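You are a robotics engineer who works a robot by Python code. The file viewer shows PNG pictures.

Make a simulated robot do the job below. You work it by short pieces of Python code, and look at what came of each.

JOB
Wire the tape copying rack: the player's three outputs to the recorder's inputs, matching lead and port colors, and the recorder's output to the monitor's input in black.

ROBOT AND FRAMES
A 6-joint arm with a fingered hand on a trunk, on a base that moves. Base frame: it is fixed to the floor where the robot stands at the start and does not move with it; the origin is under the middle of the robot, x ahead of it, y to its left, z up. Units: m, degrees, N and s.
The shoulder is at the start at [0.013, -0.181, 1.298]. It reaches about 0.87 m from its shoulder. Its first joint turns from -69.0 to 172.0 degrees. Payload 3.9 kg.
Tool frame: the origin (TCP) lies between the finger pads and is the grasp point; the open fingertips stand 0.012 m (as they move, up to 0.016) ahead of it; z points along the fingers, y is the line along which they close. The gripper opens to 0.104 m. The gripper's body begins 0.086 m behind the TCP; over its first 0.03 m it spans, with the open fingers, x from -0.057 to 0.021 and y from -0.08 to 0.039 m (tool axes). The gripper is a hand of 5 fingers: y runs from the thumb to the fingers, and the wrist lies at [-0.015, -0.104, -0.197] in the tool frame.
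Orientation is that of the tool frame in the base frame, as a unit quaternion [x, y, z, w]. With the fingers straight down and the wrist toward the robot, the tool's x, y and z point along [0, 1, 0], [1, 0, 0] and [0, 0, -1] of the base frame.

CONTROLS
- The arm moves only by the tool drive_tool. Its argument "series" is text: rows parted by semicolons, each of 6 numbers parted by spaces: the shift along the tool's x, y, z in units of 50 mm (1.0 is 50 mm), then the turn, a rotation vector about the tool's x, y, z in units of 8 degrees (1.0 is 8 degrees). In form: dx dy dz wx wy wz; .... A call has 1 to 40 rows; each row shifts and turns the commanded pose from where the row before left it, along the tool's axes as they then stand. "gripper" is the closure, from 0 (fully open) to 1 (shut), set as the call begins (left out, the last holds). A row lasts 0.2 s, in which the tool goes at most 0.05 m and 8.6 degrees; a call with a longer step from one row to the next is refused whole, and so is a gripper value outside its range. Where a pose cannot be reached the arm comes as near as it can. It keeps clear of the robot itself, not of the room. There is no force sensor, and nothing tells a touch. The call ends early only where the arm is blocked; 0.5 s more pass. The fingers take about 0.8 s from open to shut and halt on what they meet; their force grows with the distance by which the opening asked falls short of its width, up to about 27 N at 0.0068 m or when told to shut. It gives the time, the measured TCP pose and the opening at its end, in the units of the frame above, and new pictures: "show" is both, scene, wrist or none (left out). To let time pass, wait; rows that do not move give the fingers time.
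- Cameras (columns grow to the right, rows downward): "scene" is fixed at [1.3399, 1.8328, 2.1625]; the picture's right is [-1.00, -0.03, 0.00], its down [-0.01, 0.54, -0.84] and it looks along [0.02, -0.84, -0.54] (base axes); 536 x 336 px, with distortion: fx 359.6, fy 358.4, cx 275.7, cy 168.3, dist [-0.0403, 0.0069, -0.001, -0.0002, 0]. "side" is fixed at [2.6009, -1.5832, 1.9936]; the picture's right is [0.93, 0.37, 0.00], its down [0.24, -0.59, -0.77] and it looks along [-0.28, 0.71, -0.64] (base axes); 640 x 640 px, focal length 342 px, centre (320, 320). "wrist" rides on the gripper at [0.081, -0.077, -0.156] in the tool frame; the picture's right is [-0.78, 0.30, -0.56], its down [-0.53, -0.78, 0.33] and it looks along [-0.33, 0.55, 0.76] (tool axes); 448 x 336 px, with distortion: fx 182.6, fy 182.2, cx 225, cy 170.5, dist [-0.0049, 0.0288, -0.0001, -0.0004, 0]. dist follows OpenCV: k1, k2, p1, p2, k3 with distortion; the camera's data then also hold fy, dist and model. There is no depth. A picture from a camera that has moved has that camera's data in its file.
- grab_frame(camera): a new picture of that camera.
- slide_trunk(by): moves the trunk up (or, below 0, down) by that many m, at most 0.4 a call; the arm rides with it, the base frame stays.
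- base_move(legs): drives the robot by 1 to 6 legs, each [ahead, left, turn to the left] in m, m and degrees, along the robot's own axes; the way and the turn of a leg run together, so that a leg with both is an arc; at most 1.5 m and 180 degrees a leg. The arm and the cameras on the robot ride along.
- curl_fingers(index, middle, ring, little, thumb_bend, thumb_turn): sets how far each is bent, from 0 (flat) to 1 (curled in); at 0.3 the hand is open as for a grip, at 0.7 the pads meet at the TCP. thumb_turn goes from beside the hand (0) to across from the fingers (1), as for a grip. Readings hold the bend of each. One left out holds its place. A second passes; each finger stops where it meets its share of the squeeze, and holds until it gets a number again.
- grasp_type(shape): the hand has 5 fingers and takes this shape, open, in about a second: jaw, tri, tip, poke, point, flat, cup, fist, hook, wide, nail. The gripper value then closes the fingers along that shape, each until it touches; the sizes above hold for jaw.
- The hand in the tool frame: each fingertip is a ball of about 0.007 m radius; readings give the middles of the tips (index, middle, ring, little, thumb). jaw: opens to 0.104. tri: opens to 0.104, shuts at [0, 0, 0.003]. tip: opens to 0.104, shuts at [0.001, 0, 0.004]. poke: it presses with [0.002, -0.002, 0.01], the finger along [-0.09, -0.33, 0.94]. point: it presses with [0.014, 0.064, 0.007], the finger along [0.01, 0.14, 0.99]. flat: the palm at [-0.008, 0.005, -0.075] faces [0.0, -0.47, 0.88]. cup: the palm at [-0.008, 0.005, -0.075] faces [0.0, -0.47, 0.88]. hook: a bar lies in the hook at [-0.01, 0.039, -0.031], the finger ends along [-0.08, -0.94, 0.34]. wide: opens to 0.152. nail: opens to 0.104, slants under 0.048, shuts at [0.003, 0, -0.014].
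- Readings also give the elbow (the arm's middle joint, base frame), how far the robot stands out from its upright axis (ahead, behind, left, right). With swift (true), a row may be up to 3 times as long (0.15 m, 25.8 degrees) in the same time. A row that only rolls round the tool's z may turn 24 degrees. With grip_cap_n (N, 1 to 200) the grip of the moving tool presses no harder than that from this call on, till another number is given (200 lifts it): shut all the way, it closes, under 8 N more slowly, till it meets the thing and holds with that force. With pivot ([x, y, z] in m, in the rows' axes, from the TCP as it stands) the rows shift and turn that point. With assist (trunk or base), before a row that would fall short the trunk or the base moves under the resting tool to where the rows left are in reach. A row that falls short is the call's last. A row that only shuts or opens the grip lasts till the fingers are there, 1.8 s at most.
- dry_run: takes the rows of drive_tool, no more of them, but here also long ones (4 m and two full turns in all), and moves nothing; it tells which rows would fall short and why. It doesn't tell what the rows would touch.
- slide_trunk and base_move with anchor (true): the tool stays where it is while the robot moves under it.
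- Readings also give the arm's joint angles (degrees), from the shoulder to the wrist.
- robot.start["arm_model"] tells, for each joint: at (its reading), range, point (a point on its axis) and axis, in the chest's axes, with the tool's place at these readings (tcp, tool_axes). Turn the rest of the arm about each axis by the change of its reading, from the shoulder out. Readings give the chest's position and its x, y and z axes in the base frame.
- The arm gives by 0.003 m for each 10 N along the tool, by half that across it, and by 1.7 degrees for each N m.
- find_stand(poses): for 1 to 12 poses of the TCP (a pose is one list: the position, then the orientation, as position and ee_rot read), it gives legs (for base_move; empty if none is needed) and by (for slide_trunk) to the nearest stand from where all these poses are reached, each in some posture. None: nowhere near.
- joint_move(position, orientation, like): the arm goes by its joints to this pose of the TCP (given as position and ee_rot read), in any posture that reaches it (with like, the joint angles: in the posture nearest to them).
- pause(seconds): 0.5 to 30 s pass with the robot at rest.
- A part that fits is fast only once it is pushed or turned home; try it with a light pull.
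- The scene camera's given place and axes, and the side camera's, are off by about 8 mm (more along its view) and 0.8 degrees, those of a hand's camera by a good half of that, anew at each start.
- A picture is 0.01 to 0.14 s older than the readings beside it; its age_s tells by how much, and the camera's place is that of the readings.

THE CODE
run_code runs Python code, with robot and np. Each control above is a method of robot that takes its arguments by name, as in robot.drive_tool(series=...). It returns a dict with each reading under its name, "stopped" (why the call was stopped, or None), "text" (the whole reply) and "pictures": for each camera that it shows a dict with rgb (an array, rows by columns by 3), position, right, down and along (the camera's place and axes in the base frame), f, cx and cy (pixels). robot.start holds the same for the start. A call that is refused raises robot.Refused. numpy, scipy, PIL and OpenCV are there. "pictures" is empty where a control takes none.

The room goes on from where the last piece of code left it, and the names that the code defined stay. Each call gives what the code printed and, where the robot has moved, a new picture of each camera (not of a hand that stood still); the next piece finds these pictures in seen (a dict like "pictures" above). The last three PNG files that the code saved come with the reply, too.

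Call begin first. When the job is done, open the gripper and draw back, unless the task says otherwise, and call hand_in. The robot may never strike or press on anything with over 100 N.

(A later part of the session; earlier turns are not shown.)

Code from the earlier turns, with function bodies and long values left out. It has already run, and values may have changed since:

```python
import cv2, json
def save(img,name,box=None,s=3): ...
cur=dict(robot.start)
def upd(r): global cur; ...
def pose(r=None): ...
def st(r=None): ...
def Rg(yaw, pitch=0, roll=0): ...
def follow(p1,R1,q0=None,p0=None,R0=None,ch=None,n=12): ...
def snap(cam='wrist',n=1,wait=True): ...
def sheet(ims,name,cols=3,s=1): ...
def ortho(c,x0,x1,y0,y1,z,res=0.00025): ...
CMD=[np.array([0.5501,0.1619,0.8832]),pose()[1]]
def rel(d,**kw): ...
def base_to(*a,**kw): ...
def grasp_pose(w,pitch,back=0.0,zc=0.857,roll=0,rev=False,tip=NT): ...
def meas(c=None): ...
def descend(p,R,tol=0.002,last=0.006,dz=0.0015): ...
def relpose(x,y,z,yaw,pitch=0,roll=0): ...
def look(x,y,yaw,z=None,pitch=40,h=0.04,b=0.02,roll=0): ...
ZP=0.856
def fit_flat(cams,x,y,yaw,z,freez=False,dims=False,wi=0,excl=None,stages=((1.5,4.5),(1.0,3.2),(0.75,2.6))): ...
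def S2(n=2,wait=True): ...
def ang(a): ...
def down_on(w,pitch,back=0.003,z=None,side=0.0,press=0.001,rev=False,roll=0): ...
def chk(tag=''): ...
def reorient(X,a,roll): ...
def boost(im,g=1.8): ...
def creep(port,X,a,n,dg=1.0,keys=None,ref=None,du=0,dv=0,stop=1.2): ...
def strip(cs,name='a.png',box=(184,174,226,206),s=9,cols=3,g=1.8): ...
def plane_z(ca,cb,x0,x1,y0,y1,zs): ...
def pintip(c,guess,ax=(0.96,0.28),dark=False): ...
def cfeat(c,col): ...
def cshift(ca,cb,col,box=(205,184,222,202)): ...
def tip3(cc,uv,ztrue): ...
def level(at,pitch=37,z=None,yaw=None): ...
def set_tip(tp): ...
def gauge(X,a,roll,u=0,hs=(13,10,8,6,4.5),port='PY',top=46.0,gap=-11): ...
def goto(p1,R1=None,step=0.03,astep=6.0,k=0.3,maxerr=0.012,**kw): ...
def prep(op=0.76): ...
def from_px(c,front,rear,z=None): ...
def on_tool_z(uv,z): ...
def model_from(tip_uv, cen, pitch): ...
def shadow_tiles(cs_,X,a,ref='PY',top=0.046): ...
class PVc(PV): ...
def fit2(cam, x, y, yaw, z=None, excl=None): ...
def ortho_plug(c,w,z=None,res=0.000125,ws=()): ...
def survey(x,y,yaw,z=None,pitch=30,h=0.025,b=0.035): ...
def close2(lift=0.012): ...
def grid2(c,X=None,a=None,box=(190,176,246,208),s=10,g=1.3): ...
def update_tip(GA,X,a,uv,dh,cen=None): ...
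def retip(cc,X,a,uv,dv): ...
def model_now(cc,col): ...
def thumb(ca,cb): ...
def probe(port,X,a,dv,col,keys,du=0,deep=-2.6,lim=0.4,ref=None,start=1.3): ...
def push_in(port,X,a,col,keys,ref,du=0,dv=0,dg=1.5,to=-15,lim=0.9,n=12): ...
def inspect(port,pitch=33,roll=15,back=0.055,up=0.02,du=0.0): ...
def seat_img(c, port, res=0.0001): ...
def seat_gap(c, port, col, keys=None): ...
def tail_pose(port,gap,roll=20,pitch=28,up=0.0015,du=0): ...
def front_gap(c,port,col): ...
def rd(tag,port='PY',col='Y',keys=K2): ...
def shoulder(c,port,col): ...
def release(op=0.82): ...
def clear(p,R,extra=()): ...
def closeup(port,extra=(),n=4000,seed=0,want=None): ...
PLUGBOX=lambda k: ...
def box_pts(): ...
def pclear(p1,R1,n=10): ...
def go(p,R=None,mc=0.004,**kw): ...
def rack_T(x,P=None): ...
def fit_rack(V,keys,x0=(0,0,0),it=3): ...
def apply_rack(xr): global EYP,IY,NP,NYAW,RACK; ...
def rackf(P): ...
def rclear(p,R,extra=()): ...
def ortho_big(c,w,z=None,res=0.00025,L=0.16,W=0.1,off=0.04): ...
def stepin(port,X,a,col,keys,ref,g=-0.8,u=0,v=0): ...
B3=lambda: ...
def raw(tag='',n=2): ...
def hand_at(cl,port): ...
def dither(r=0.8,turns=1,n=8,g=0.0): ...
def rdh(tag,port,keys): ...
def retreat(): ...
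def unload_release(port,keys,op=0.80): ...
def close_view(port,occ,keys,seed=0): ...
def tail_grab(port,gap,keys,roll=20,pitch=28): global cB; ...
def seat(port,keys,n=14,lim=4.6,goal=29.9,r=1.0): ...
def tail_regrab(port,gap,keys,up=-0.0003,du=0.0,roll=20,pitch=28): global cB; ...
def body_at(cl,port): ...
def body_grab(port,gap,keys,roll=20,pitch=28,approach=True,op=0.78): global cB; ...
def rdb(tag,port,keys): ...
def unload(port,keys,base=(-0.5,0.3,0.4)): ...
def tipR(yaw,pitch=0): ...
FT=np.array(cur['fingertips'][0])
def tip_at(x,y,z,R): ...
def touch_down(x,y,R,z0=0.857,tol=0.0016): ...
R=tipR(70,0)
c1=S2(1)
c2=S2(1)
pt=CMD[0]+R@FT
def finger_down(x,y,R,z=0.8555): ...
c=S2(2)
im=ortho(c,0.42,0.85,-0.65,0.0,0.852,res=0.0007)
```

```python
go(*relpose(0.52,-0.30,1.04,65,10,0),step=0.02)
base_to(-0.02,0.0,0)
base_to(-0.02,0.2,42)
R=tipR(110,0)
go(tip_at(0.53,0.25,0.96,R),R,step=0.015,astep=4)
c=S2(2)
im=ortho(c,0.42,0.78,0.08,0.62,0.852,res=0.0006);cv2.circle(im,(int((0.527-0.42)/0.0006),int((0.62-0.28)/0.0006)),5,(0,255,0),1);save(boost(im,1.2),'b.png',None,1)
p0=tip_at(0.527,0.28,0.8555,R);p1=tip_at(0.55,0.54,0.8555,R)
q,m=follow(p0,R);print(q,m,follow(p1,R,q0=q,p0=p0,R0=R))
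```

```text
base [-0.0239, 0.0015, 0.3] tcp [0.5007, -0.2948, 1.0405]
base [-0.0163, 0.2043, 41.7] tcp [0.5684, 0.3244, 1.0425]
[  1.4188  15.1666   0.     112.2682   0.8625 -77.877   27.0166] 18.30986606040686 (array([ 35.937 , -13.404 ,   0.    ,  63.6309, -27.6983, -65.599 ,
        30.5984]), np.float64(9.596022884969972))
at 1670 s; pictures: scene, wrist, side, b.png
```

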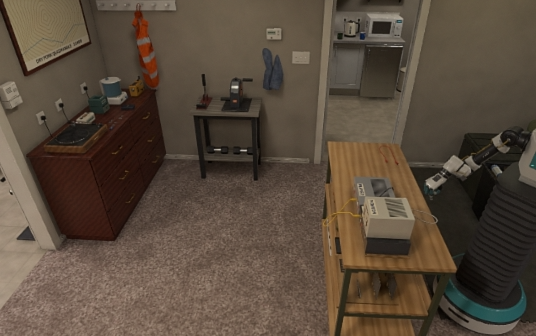

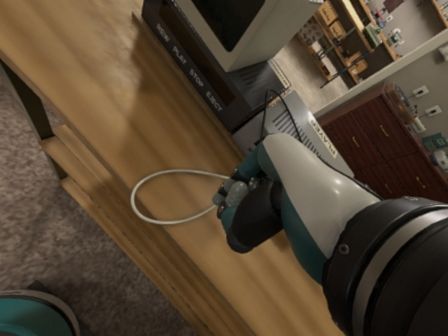

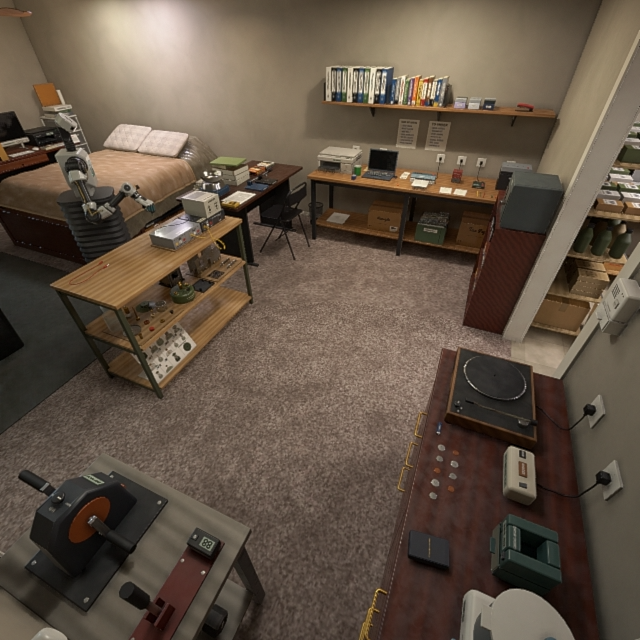

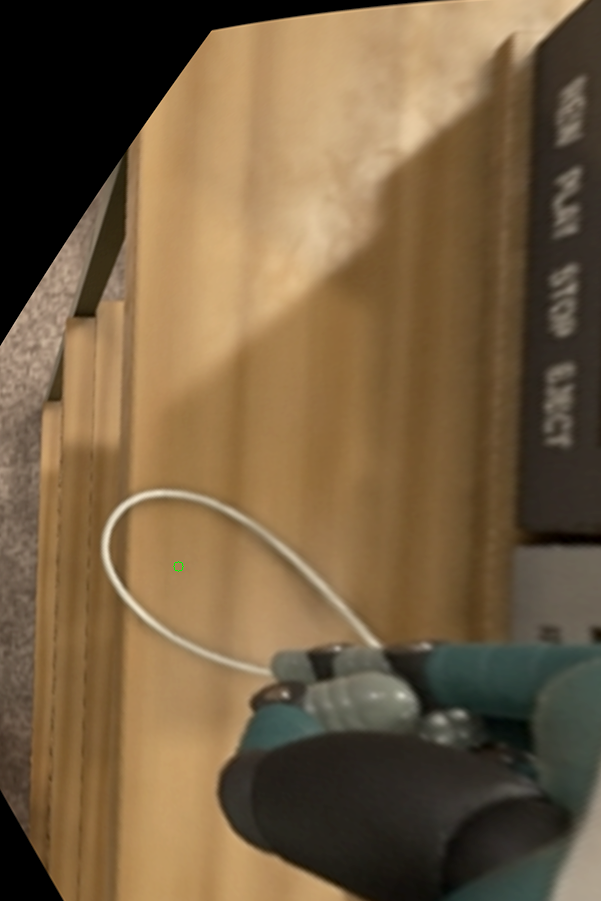

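```python
finger_down(0.529,0.28,R)
go(tip_at(0.535,0.38,0.8555,R),step=0.007,k=0);print(pose()[0]-CMD[0],cur['fingertips'][0]);c1=S2(1)
go(tip_at(0.555,0.53,0.8555,R),step=0.007,k=0);print(pose()[0]-CMD[0],cur['fingertips'][0])
rel([0,-0.012,0.0]);rel([0,0.0,0.045],step=0.01)
go(tip_at(0.56,0.25,0.98,R),R,step=0.02)
c=S2(2)
im=ortho(c,0.42,0.78,0.08,0.62,0.854,res=0.0006);save(boost(im,1.2),'b.png',None,1)
```

```text
tip [0.002, -0.0001, 0.0037] [0.0009 0.0013 0.0006]
[-0.0006  0.0002  0.0002] [0.002, -0.0001, 0.0037]
[ 0.0002 -0.0008  0.0006] [0.0014, 0.0015, 0.0032]
at 1691 s; pictures: scene, wrist, side, b.png
```

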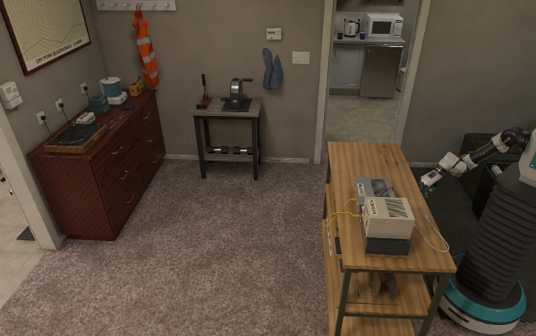

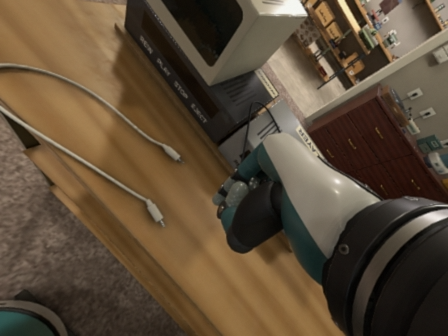

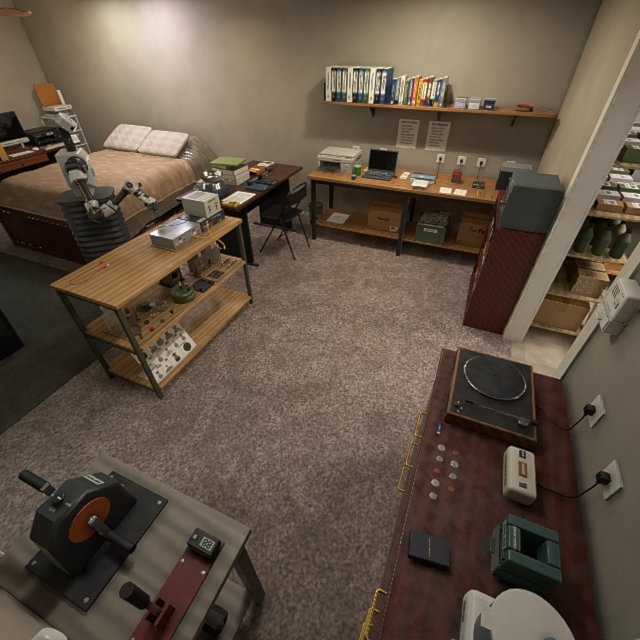

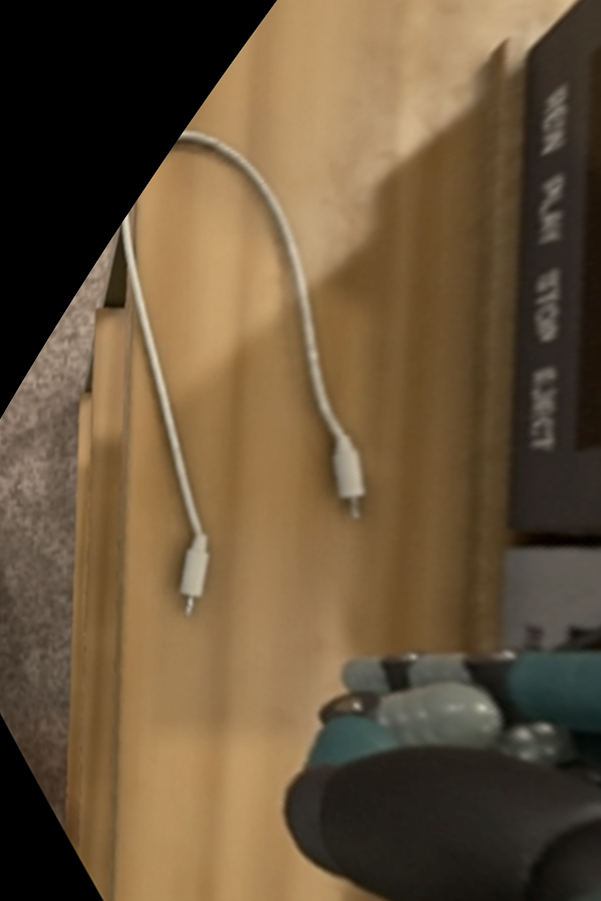

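```python
upd(robot.grasp_type(shape='nail'));prep(0.76)
look(0.537,0.277,80,pitch=15,h=0.03,b=0.03);c=S2(3)
w1=fit2(c,0.537,0.277,260);w2=fit_flat([c],w1[0]/1e3,w1[1]/1e3,w1[2],ZP)[:3];print(w1,w2)
sheet([ortho_plug(c,w1,ws=(w2,))],'a.png',1,1.5)
```

```text
[536.4155 276.0172 259.0788] [536.8105 276.4571 259.9431]
at 1699 s; pictures: scene, wrist, side, a.png
```

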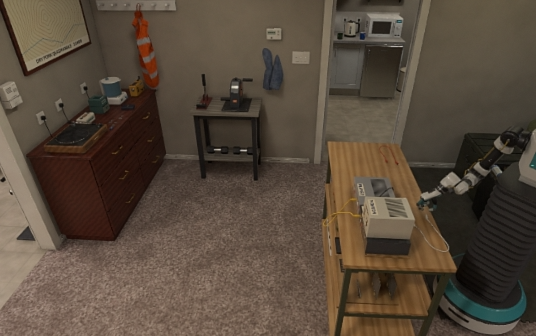

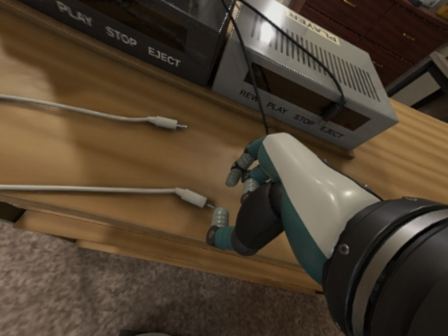

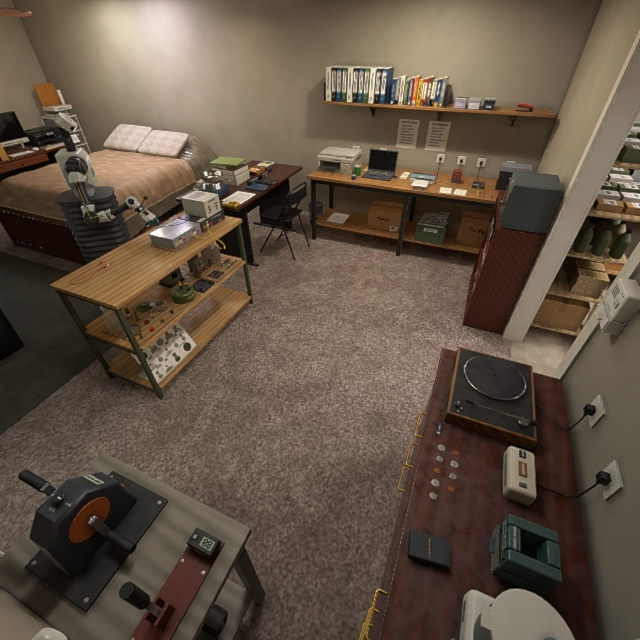

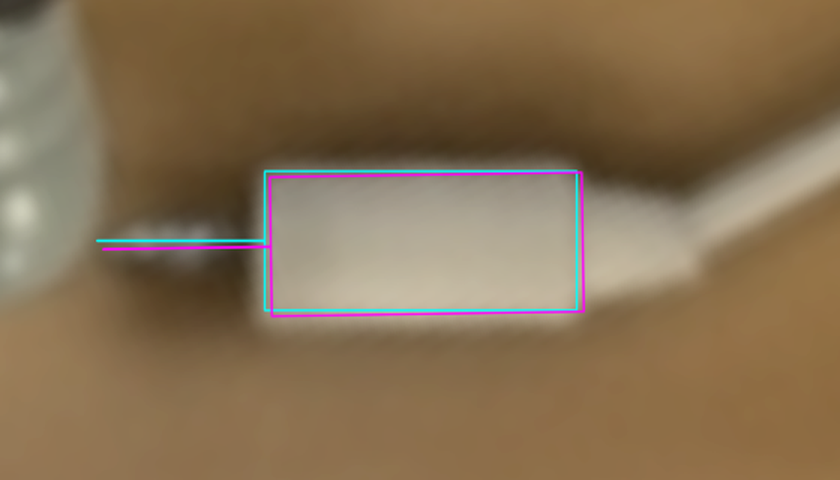

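```python
w=(w1+w2)/2
c0,dz=down_on(w,22,back=0.001,rev=True)
cs=close2(0.012)
sheet([grid2(x,box=(180,165,260,225),s=6) for x in cs],'a.png',3)
```

```text
down, err 0.0016
pitch 22 tip z above axis 0.003
width 0.0058 0.0053 [0.0031, 0.0093, -0.014] [0.0027, -0.0133, -0.0158]
at 1709 s; pictures: scene, wrist, side, a.png
```

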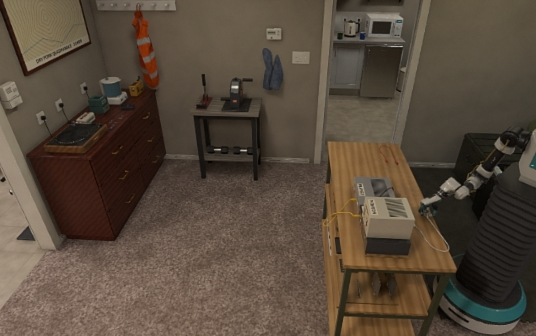

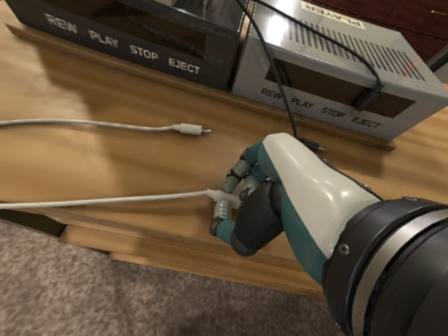

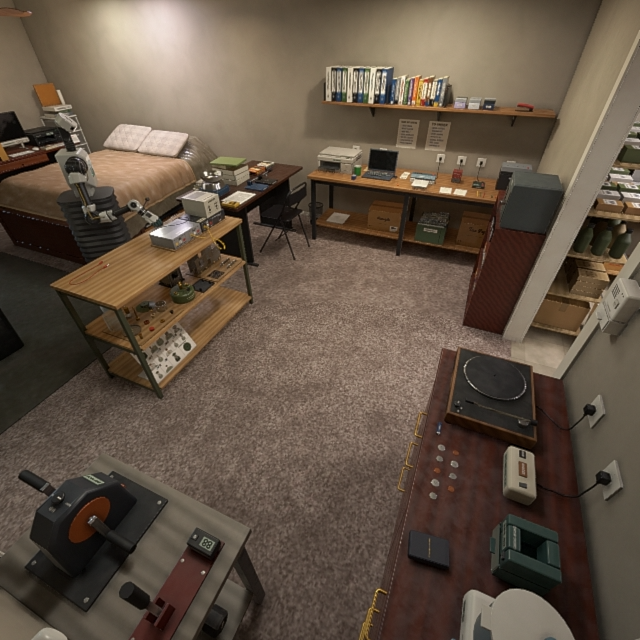

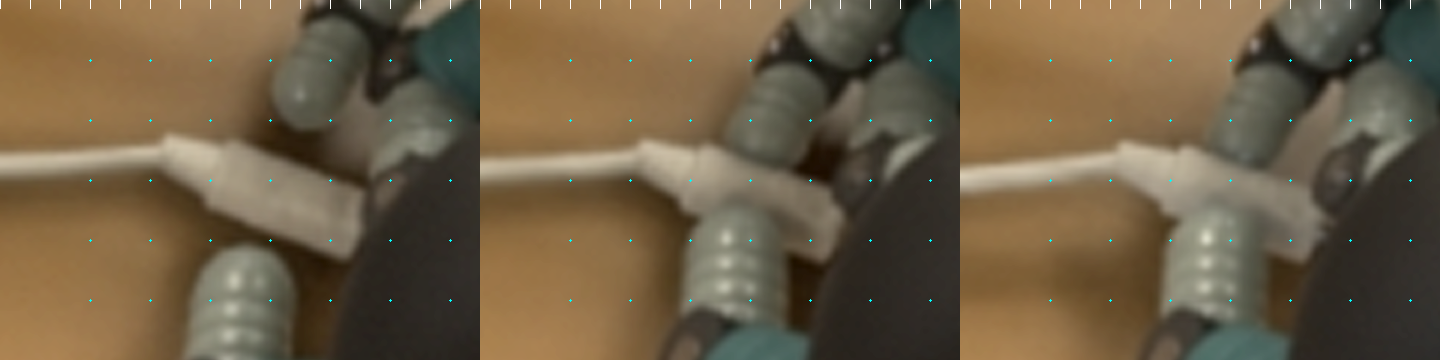

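```python
T=[cs[2]]
go(np.array([0.585,0.29,0.95]),Rg(78,25,0),step=0.008,astep=3);chk('1')
go(np.array([0.60,0.31,1.12]),Rg(72,50,0),step=0.010,astep=3);chk('2')
go(np.array([0.61,0.32,1.28]),Rg(66,75,0),step=0.010,astep=3);chk('3')
go(np.array([0.61,0.32,1.43]),Rg(62,90,0),step=0.010,astep=3);chk('4')
sheet([x['rgb'] for x in T[1:]],'a.png',2,1.4)
s_=snap('scene',2,False);save(s_['rgb'],'b.png',(340,60,536,280),4)
```

```text
1 1713.2 0.007
2 1718.8 0.0058
3 1723.9 0.0061
!! pose error [-0.0012 -0.005   0.0001]
4 1728.4 0.0051
at 1728 s; pictures: scene, wrist, side, a.png, b.png
```

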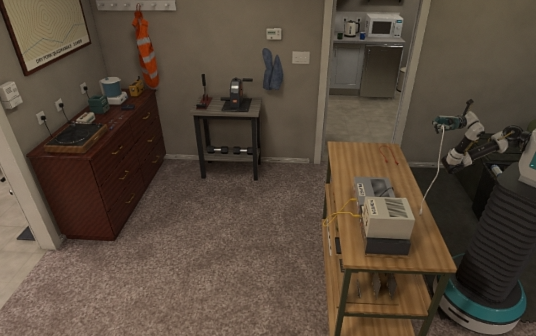

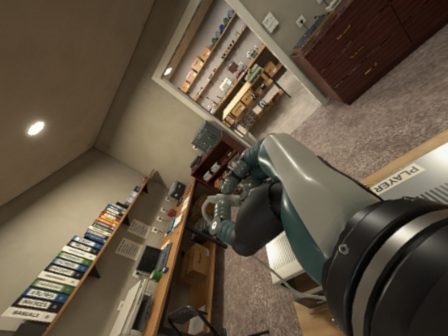

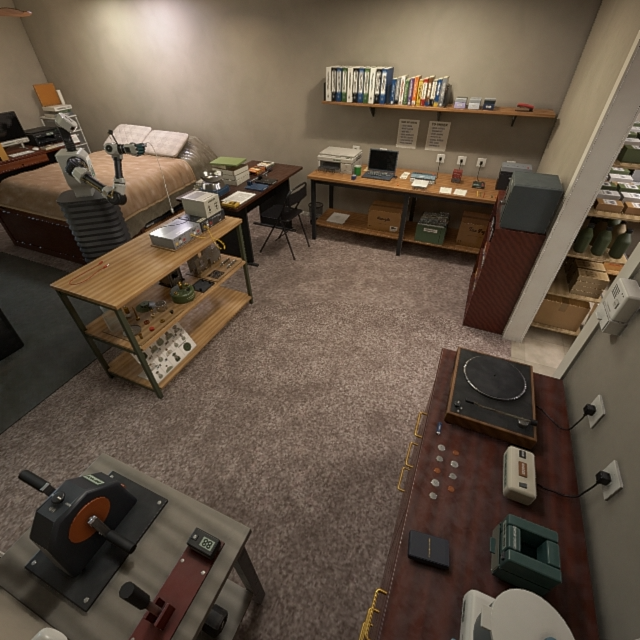

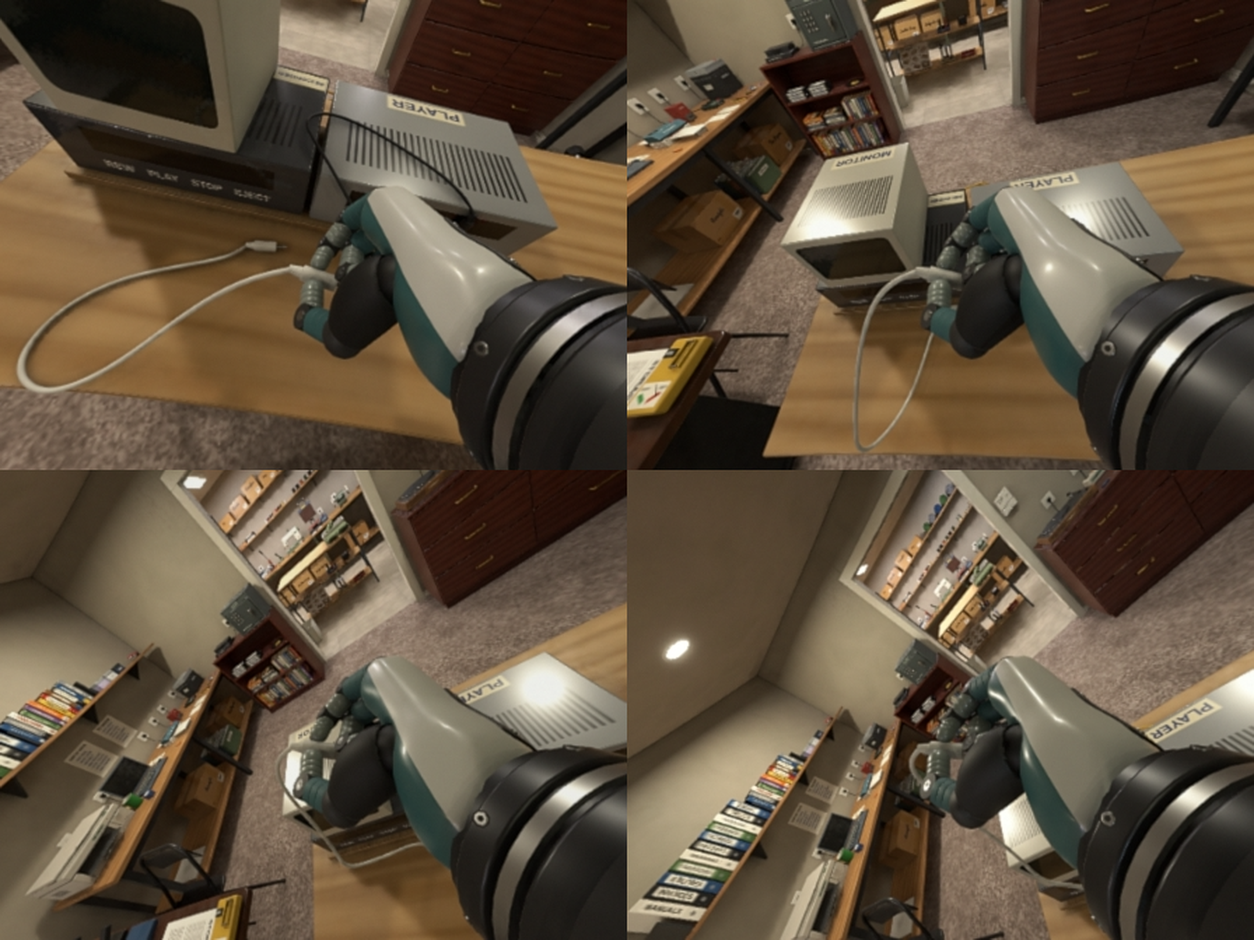

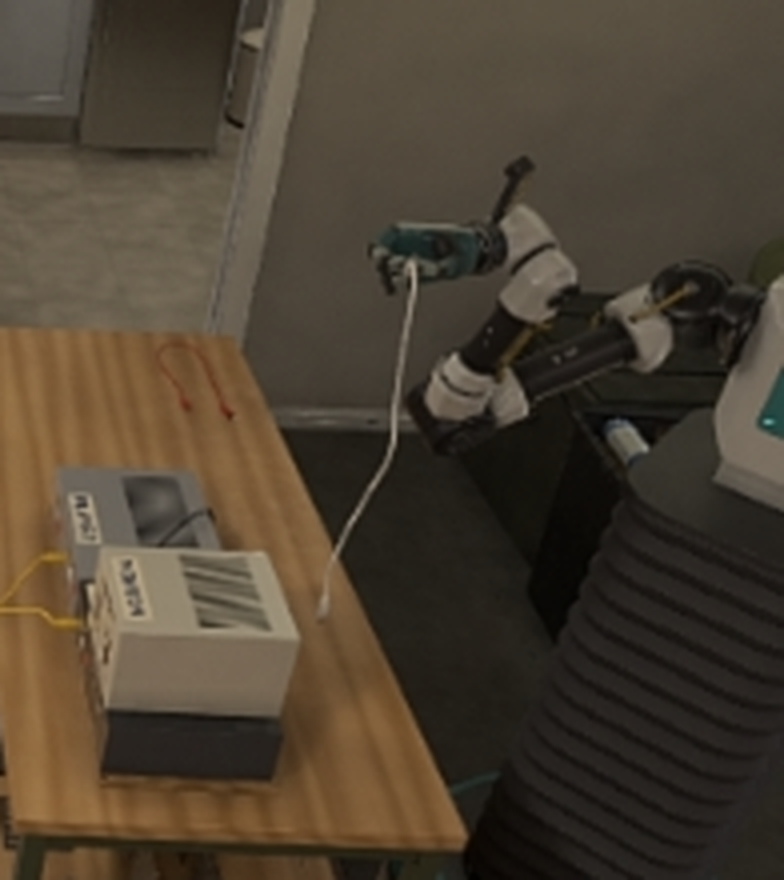

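```python
base_to(-0.02,-0.12,42);chk('a')
base_to(0.08,-0.30,42);chk('b')
base_to(0.08,-0.30,20);chk('c')
base_to(0.145,-0.30,20);chk('d')
upd(robot.pause(seconds=2));st()
s_=snap('scene',2,False);d_=snap('side',2,False)
sheet([cv2.resize(s_['rgb'][70:230,320:480],(640,640),interpolation=cv2.INTER_CUBIC),cv2.resize(d_['rgb'][140:340,20:220],(640,640),interpolation=cv2.INTER_CUBIC)],'a.png',2)
```

```text
base [-0.0177, -0.121, 41.9] tcp [0.6115, -0.0081, 1.4295]
a 1732.7 0.0052
base [0.0748, -0.2994, 41.7] tcp [0.7069, -0.1857, 1.4307]
b 1736.7 0.0054
base [0.0811, -0.3046, 20.3] tcp [0.711, -0.4262, 1.4285]
c 1740.6 0.0054
base [0.1447, -0.3018, 20.2] tcp [0.7726, -0.4217, 1.4297]
d 1743.7 0.0057
t 1745.8 p [ 0.7731 -0.4211  1.4299] x [-0.003 -0.004  1.   ] z [0.75  0.661 0.005] w 0.0057 q [56.0, 9.2, 0.0, 127.4, -8.4, -92.0, 93.8]
at 1746 s; pictures: scene, wrist, side, a.png
```

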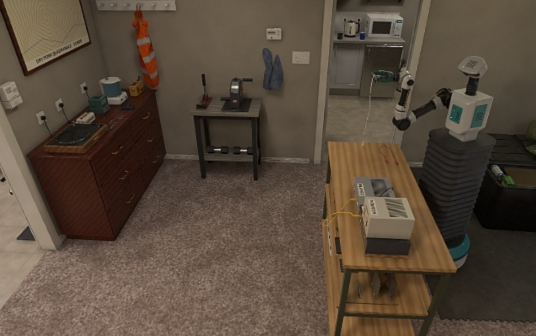

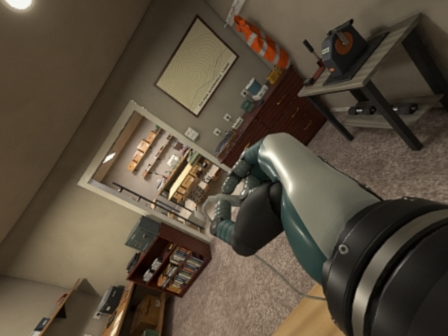

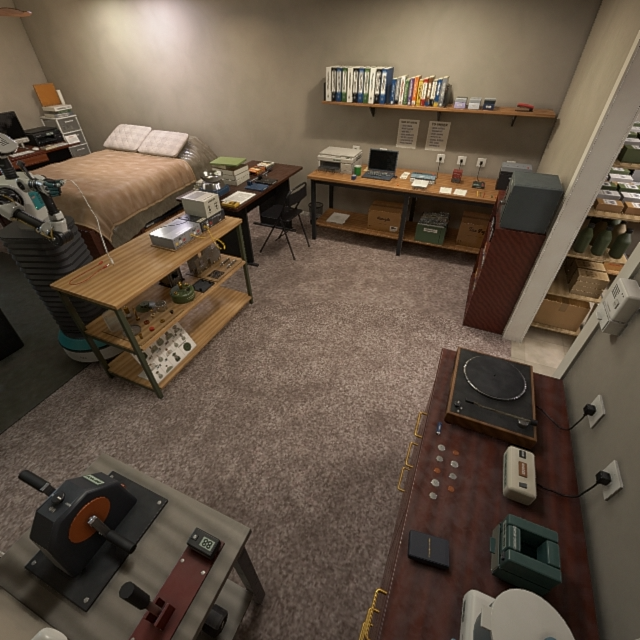

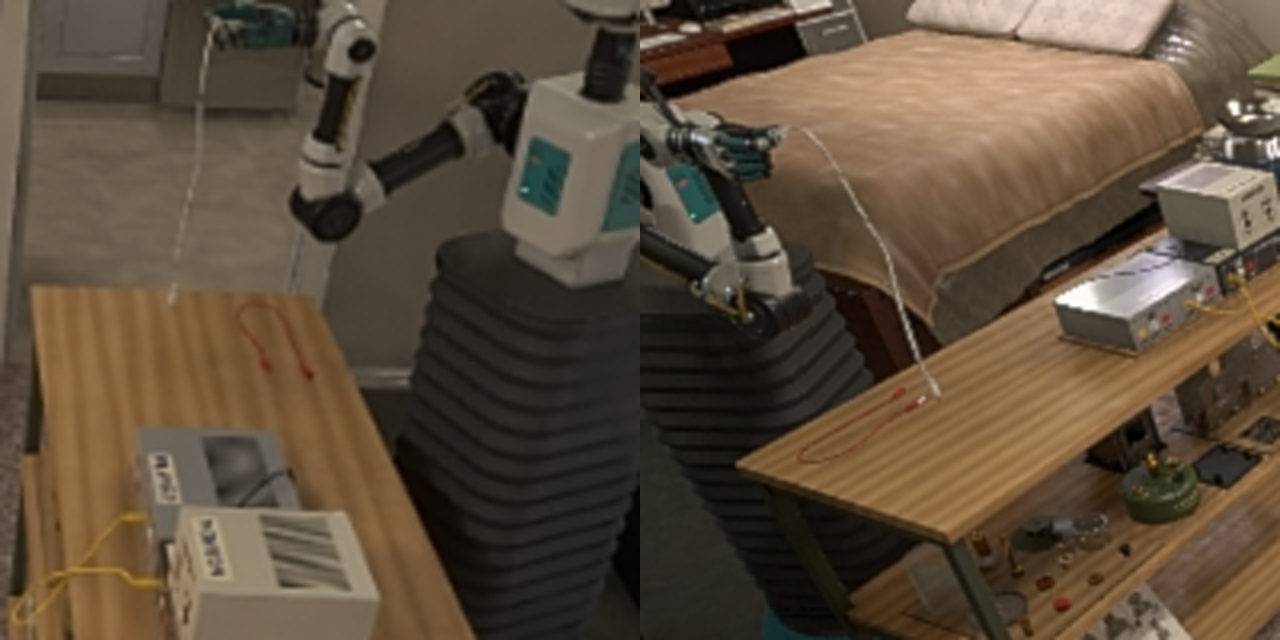

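```python
def two(name='a.png'):
    s_=snap('scene',2,False);d_=snap('side',2,False)
    return np.hstack([cv2.resize(s_['rgb'][90:230,310:450],(560,560),interpolation=cv2.INTER_CUBIC),cv2.resize(d_['rgb'][170:330,40:200],(560,560),interpolation=cv2.INTER_CUBIC)])
ims=[]
go(np.array([0.785,-0.42,1.335]),Rg(45,80,0),step=0.008,astep=3);chk('1')
go(np.array([0.795,-0.30,1.26]),Rg(60,70,0),step=0.008,astep=3);chk('2');ims.append(two())
go(np.array([0.78,-0.21,1.14]),Rg(75,50,0),step=0.008,astep=3);chk('3');ims.append(two())
sheet(ims,'a.png',1)
```

```text
1 1750.0 0.0057
2 1754.8 0.0057
3 1760.8 0.0057
at 1761 s; pictures: scene, wrist, side, a.png
```

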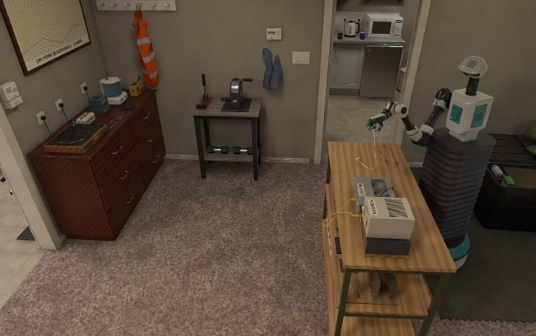

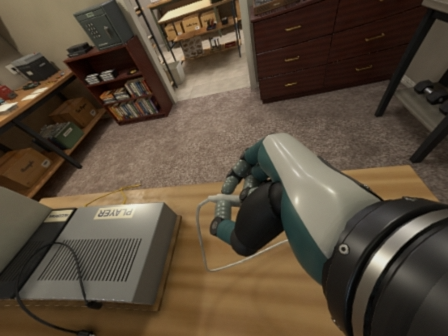

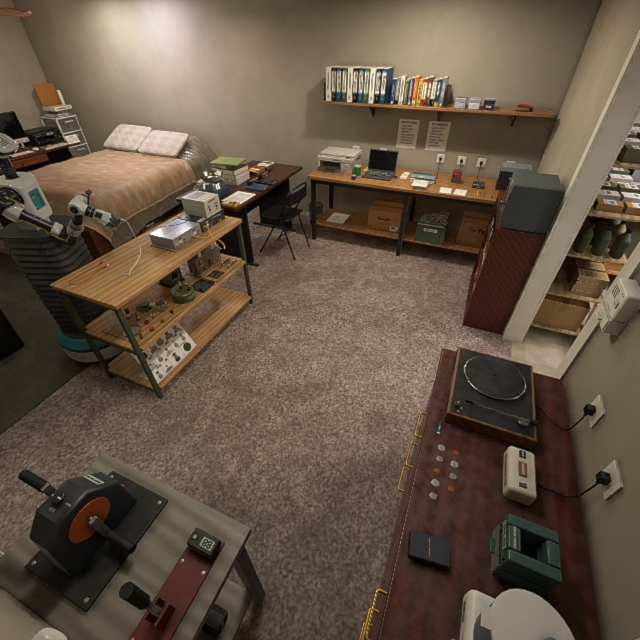

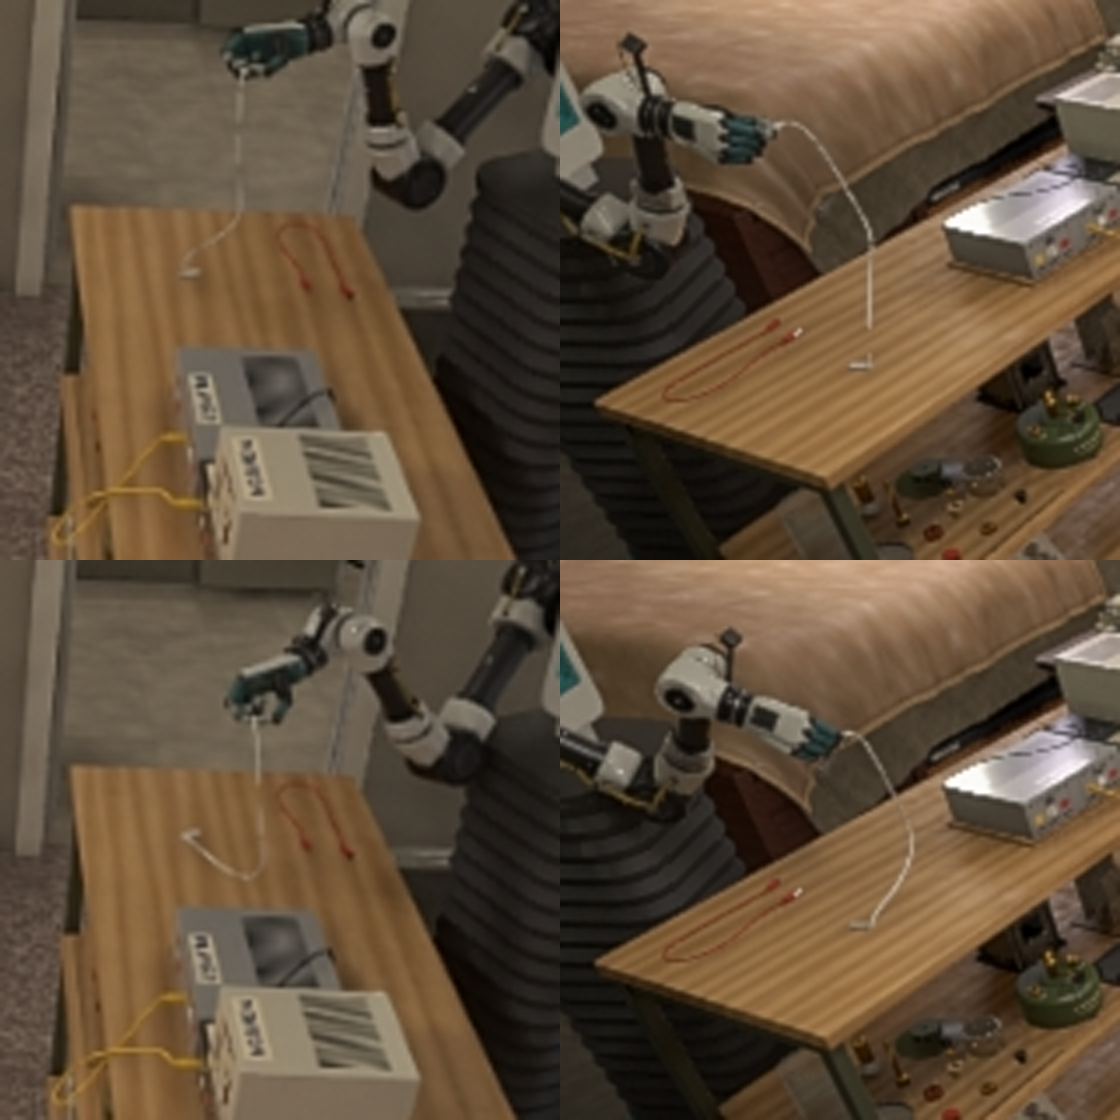

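```python
go(np.array([0.75,-0.27,1.0]),Rg(80,32,0),step=0.008,astep=3);chk('4')
wt=np.array([745,-335,262.0])
p,R=grasp_pose(wt,22,zc=ZP+0.025,back=0.0,rev=True)
go(p,R,step=0.008,astep=3);c1=chk('5')
p,R=grasp_pose(wt,22,zc=ZP+0.004,back=0.0,rev=True)
descend(p,R)
release(0.76);upd(robot.pause(seconds=0.5))
rel([0,0,0.03]);
go(np.array([0.74,-0.40,1.0]),Rg(80,15,0),step=0.015)
c=S2(2)
im=ortho(c,0.5,1.05,-0.55,0.0,0.854,res=0.0006);save(boost(im,1.2),'b.png',None,1)
```

```text
4 1765.7 0.0057
5 1770.6 0.0057
down, err 0.0019
at 1781 s; pictures: scene, wrist, side, b.png
```

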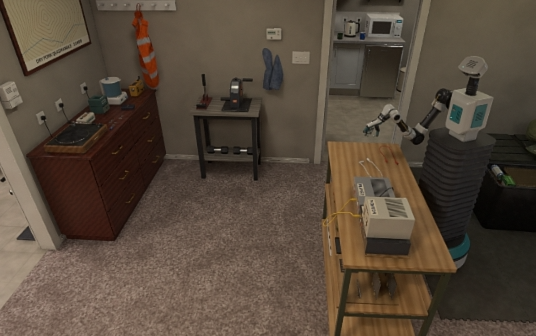

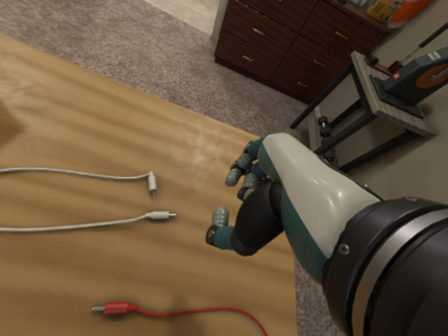

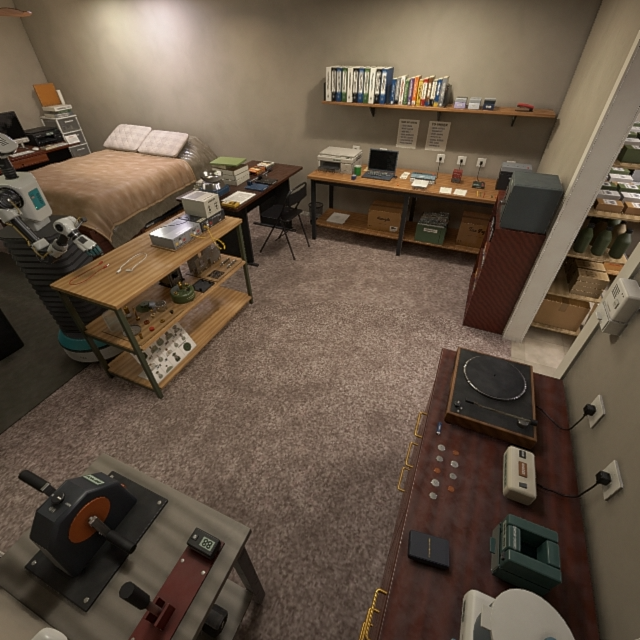

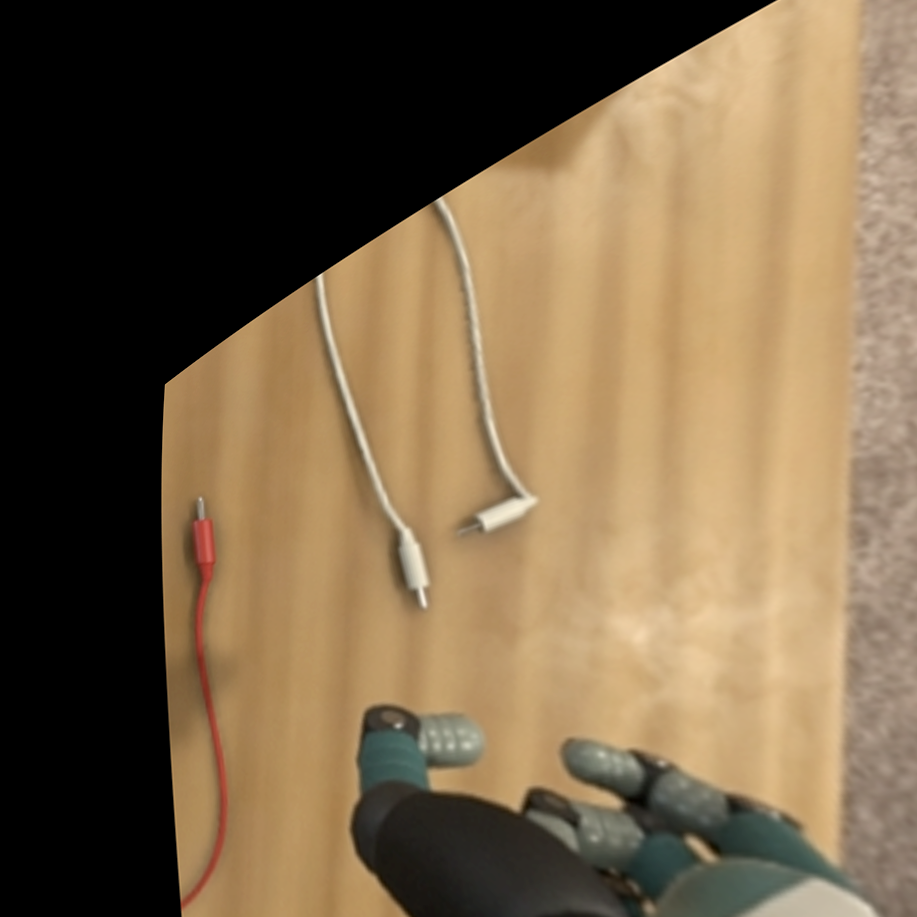

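```python
go(*relpose(0.52,-0.30,1.04,62,12,0),step=0.02)
base_to(0.05,-0.45,20)
base_to(0.0,-0.95,60)
base_to(0.31,-0.98,90)
upd(robot.grasp_type(shape='poke'))
R=tipR(160,0)
go(tip_at(0.66,-0.52,0.96,R),R,step=0.015,astep=4)
c=S2(2)
im=ortho(c,0.45,0.9,-0.65,-0.2,0.852,res=0.0006);cv2.circle(im,(int((0.6-0.45)/0.0006),int((-0.2+0.52)/0.0006)),5,(0,255,0),1);save(boost(im,1.2),'b.png',None,1)
```

```text
base [0.0484, -0.4465, 20.2] tcp [0.6406, -0.551, 1.04]
base [-0.0014, -0.9431, 59.8] tcp [0.5245, -0.6482, 1.0394]
base [0.3228, -0.9837, 91.0] tcp [0.6148, -0.4617, 1.0416]
at 1801 s; pictures: scene, wrist, side, b.png
```

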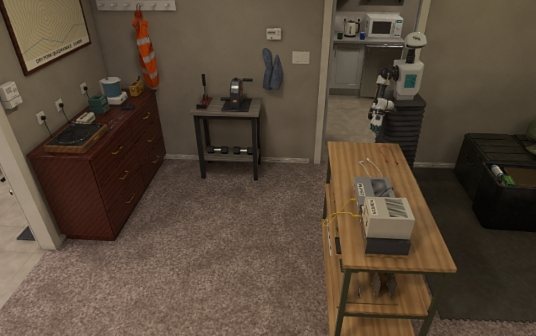

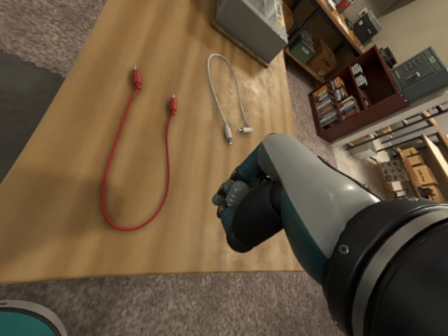

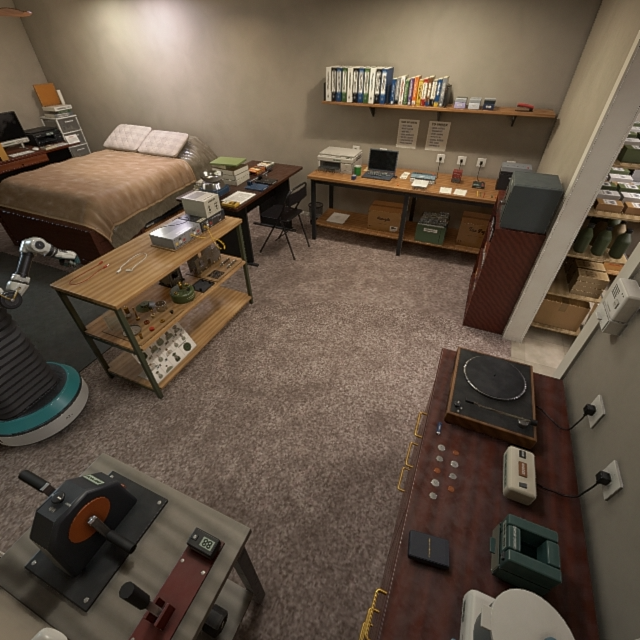

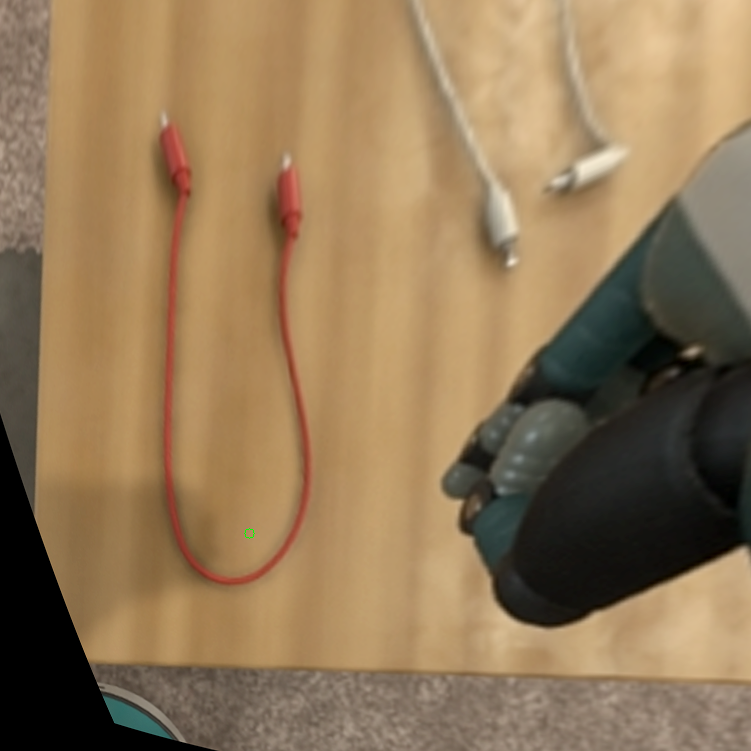

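```python
finger_down(0.594,-0.525,R)
go(tip_at(0.61,-0.55,0.8555,R),step=0.007,k=0)
go(tip_at(0.70,-0.555,0.8555,R),step=0.007,k=0);print(pose()[0]-CMD[0],cur['fingertips'][0])
go(tip_at(0.80,-0.545,0.8555,R),step=0.007,k=0);print(pose()[0]-CMD[0],cur['fingertips'][0]);c1=S2(1)
rel([-0.012,0,0]);rel([0,0,0.04],step=0.01)
base_to(0.54,-0.99,90)
go(tip_at(0.85,-0.53,0.96,R),R,step=0.015,astep=4)
c=S2(2)
im=ortho(c,0.5,1.05,-0.65,-0.2,0.852,res=0.0006);save(boost(im,1.2),'b.png',None,1)
```

```text
tip [0.0022, -0.0001, 0.0038] [0.0033 0.0024 0.0005]
[ 0.0005  0.0012 -0.0003] [0.0018, 0.0011, 0.0033]
[0.0015 0.0003 0.0005] [0.0018, -0.0004, 0.0027]
base [0.5354, -0.9884, 90.0] tcp [1.0095, -0.5642, 0.8983]
at 1825 s; pictures: scene, wrist, side, b.png
```

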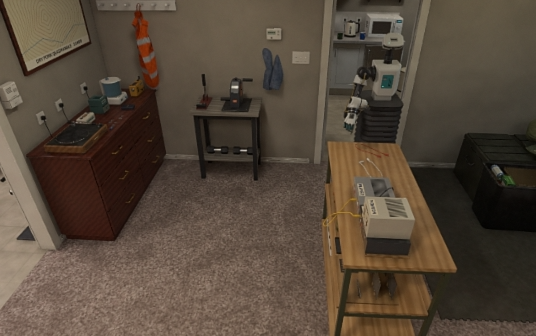

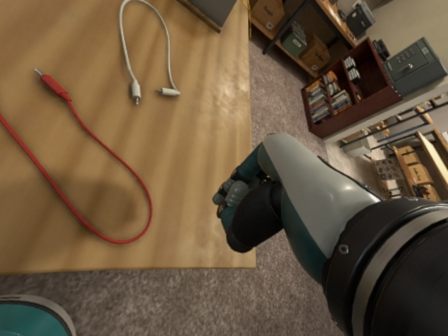

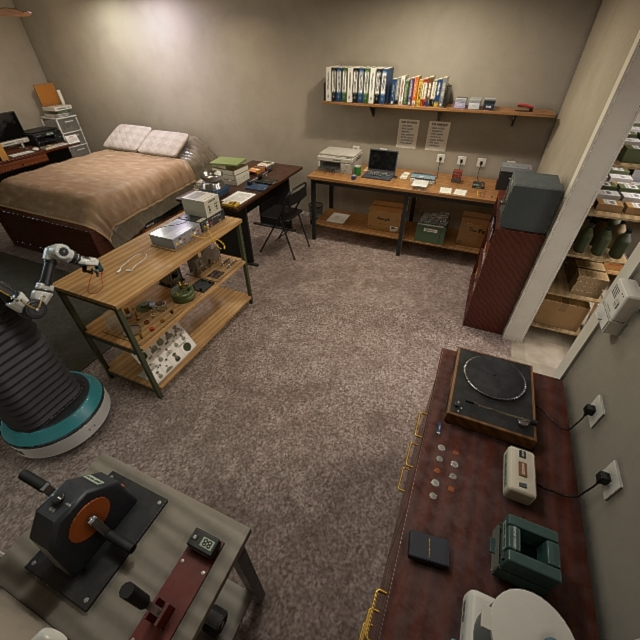

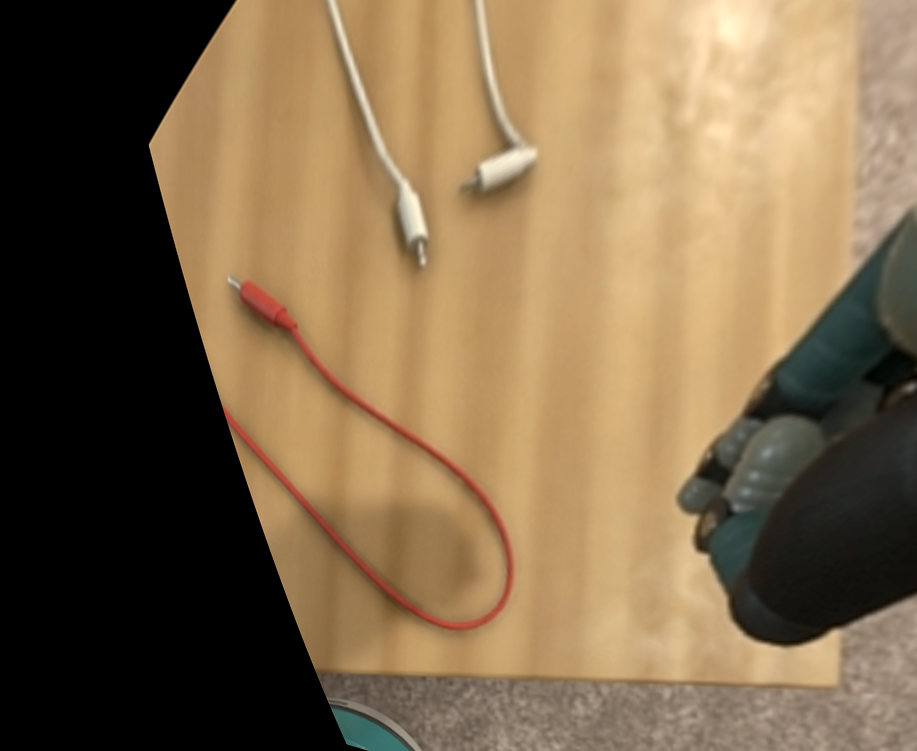

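```python
finger_down(0.78,-0.55,R)
go(tip_at(0.88,-0.555,0.8555,R),step=0.007,k=0);print(pose()[0]-CMD[0],cur['fingertips'][0])
go(tip_at(0.985,-0.55,0.8555,R),step=0.007,k=0);print(pose()[0]-CMD[0],cur['fingertips'][0]);c1=S2(1)
rel([-0.012,0,0]);rel([0,0,0.04],step=0.01)
go(tip_at(0.93,-0.50,1.0,R),R,step=0.015,astep=4)
c=S2(2)
im=ortho(c,0.5,1.05,-0.65,-0.2,0.852,res=0.0006);save(boost(im,1.2),'b.png',None,1)
```

```text
Traceback (most recent call last):
  File "code171", line 1, in <module>
    finger_down(0.78,-0.55,R)
    ~~~~~~~~~~~^^^^^^^^^^^^^^
  File "code160", line 5, in finger_down
    p=tip_at(x,y,z,R);go(p+[0,0,0.025],R,step=0.015,astep=4);go(p+[0,0,0.004],R,step=0.007,k=0.5);go(p,R,step=0.002,k=0);print('tip',cur['fingertips'][0],(pose()[0]-CMD[0]).round(4))
                      ~~^^^^^^^^^^^^^^^^^^^^^^^^^^^^^^^^^^^^
  File "code115", line 25, in go
    return goto(p,R,**kw)
  File "code80", line 11, in goto
    if 'short' in d['text'] and 'none' not in d['text'].lower() and 'no row' not in d['text'].lower(): raise Exception('dry run: '+d['text'])
                                                                                                       ^^^^^^^^^^^^^^^^^^^^^^^^^^^^^^^^^^^^^^
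Exception: dry run: would fall short: row 4 (row 4: the arm would meet the robot's body; short by 0.009 m and 0.0 degrees; the last pose is in reach with the trunk moved by -0.1 m; with assist the robot looks for a place from which the rows are in reach)
fingertips at the last pose, as now bent (base frame): [[0.778, -0.556, 0.884], [0.787, -0.564, 0.934], [0.801, -0.573, 0.942], [0.811, -0.579, 0.948], [0.773, -0.558, 0.928]]
at 1825 s; pictures: scene, wrist, side
```

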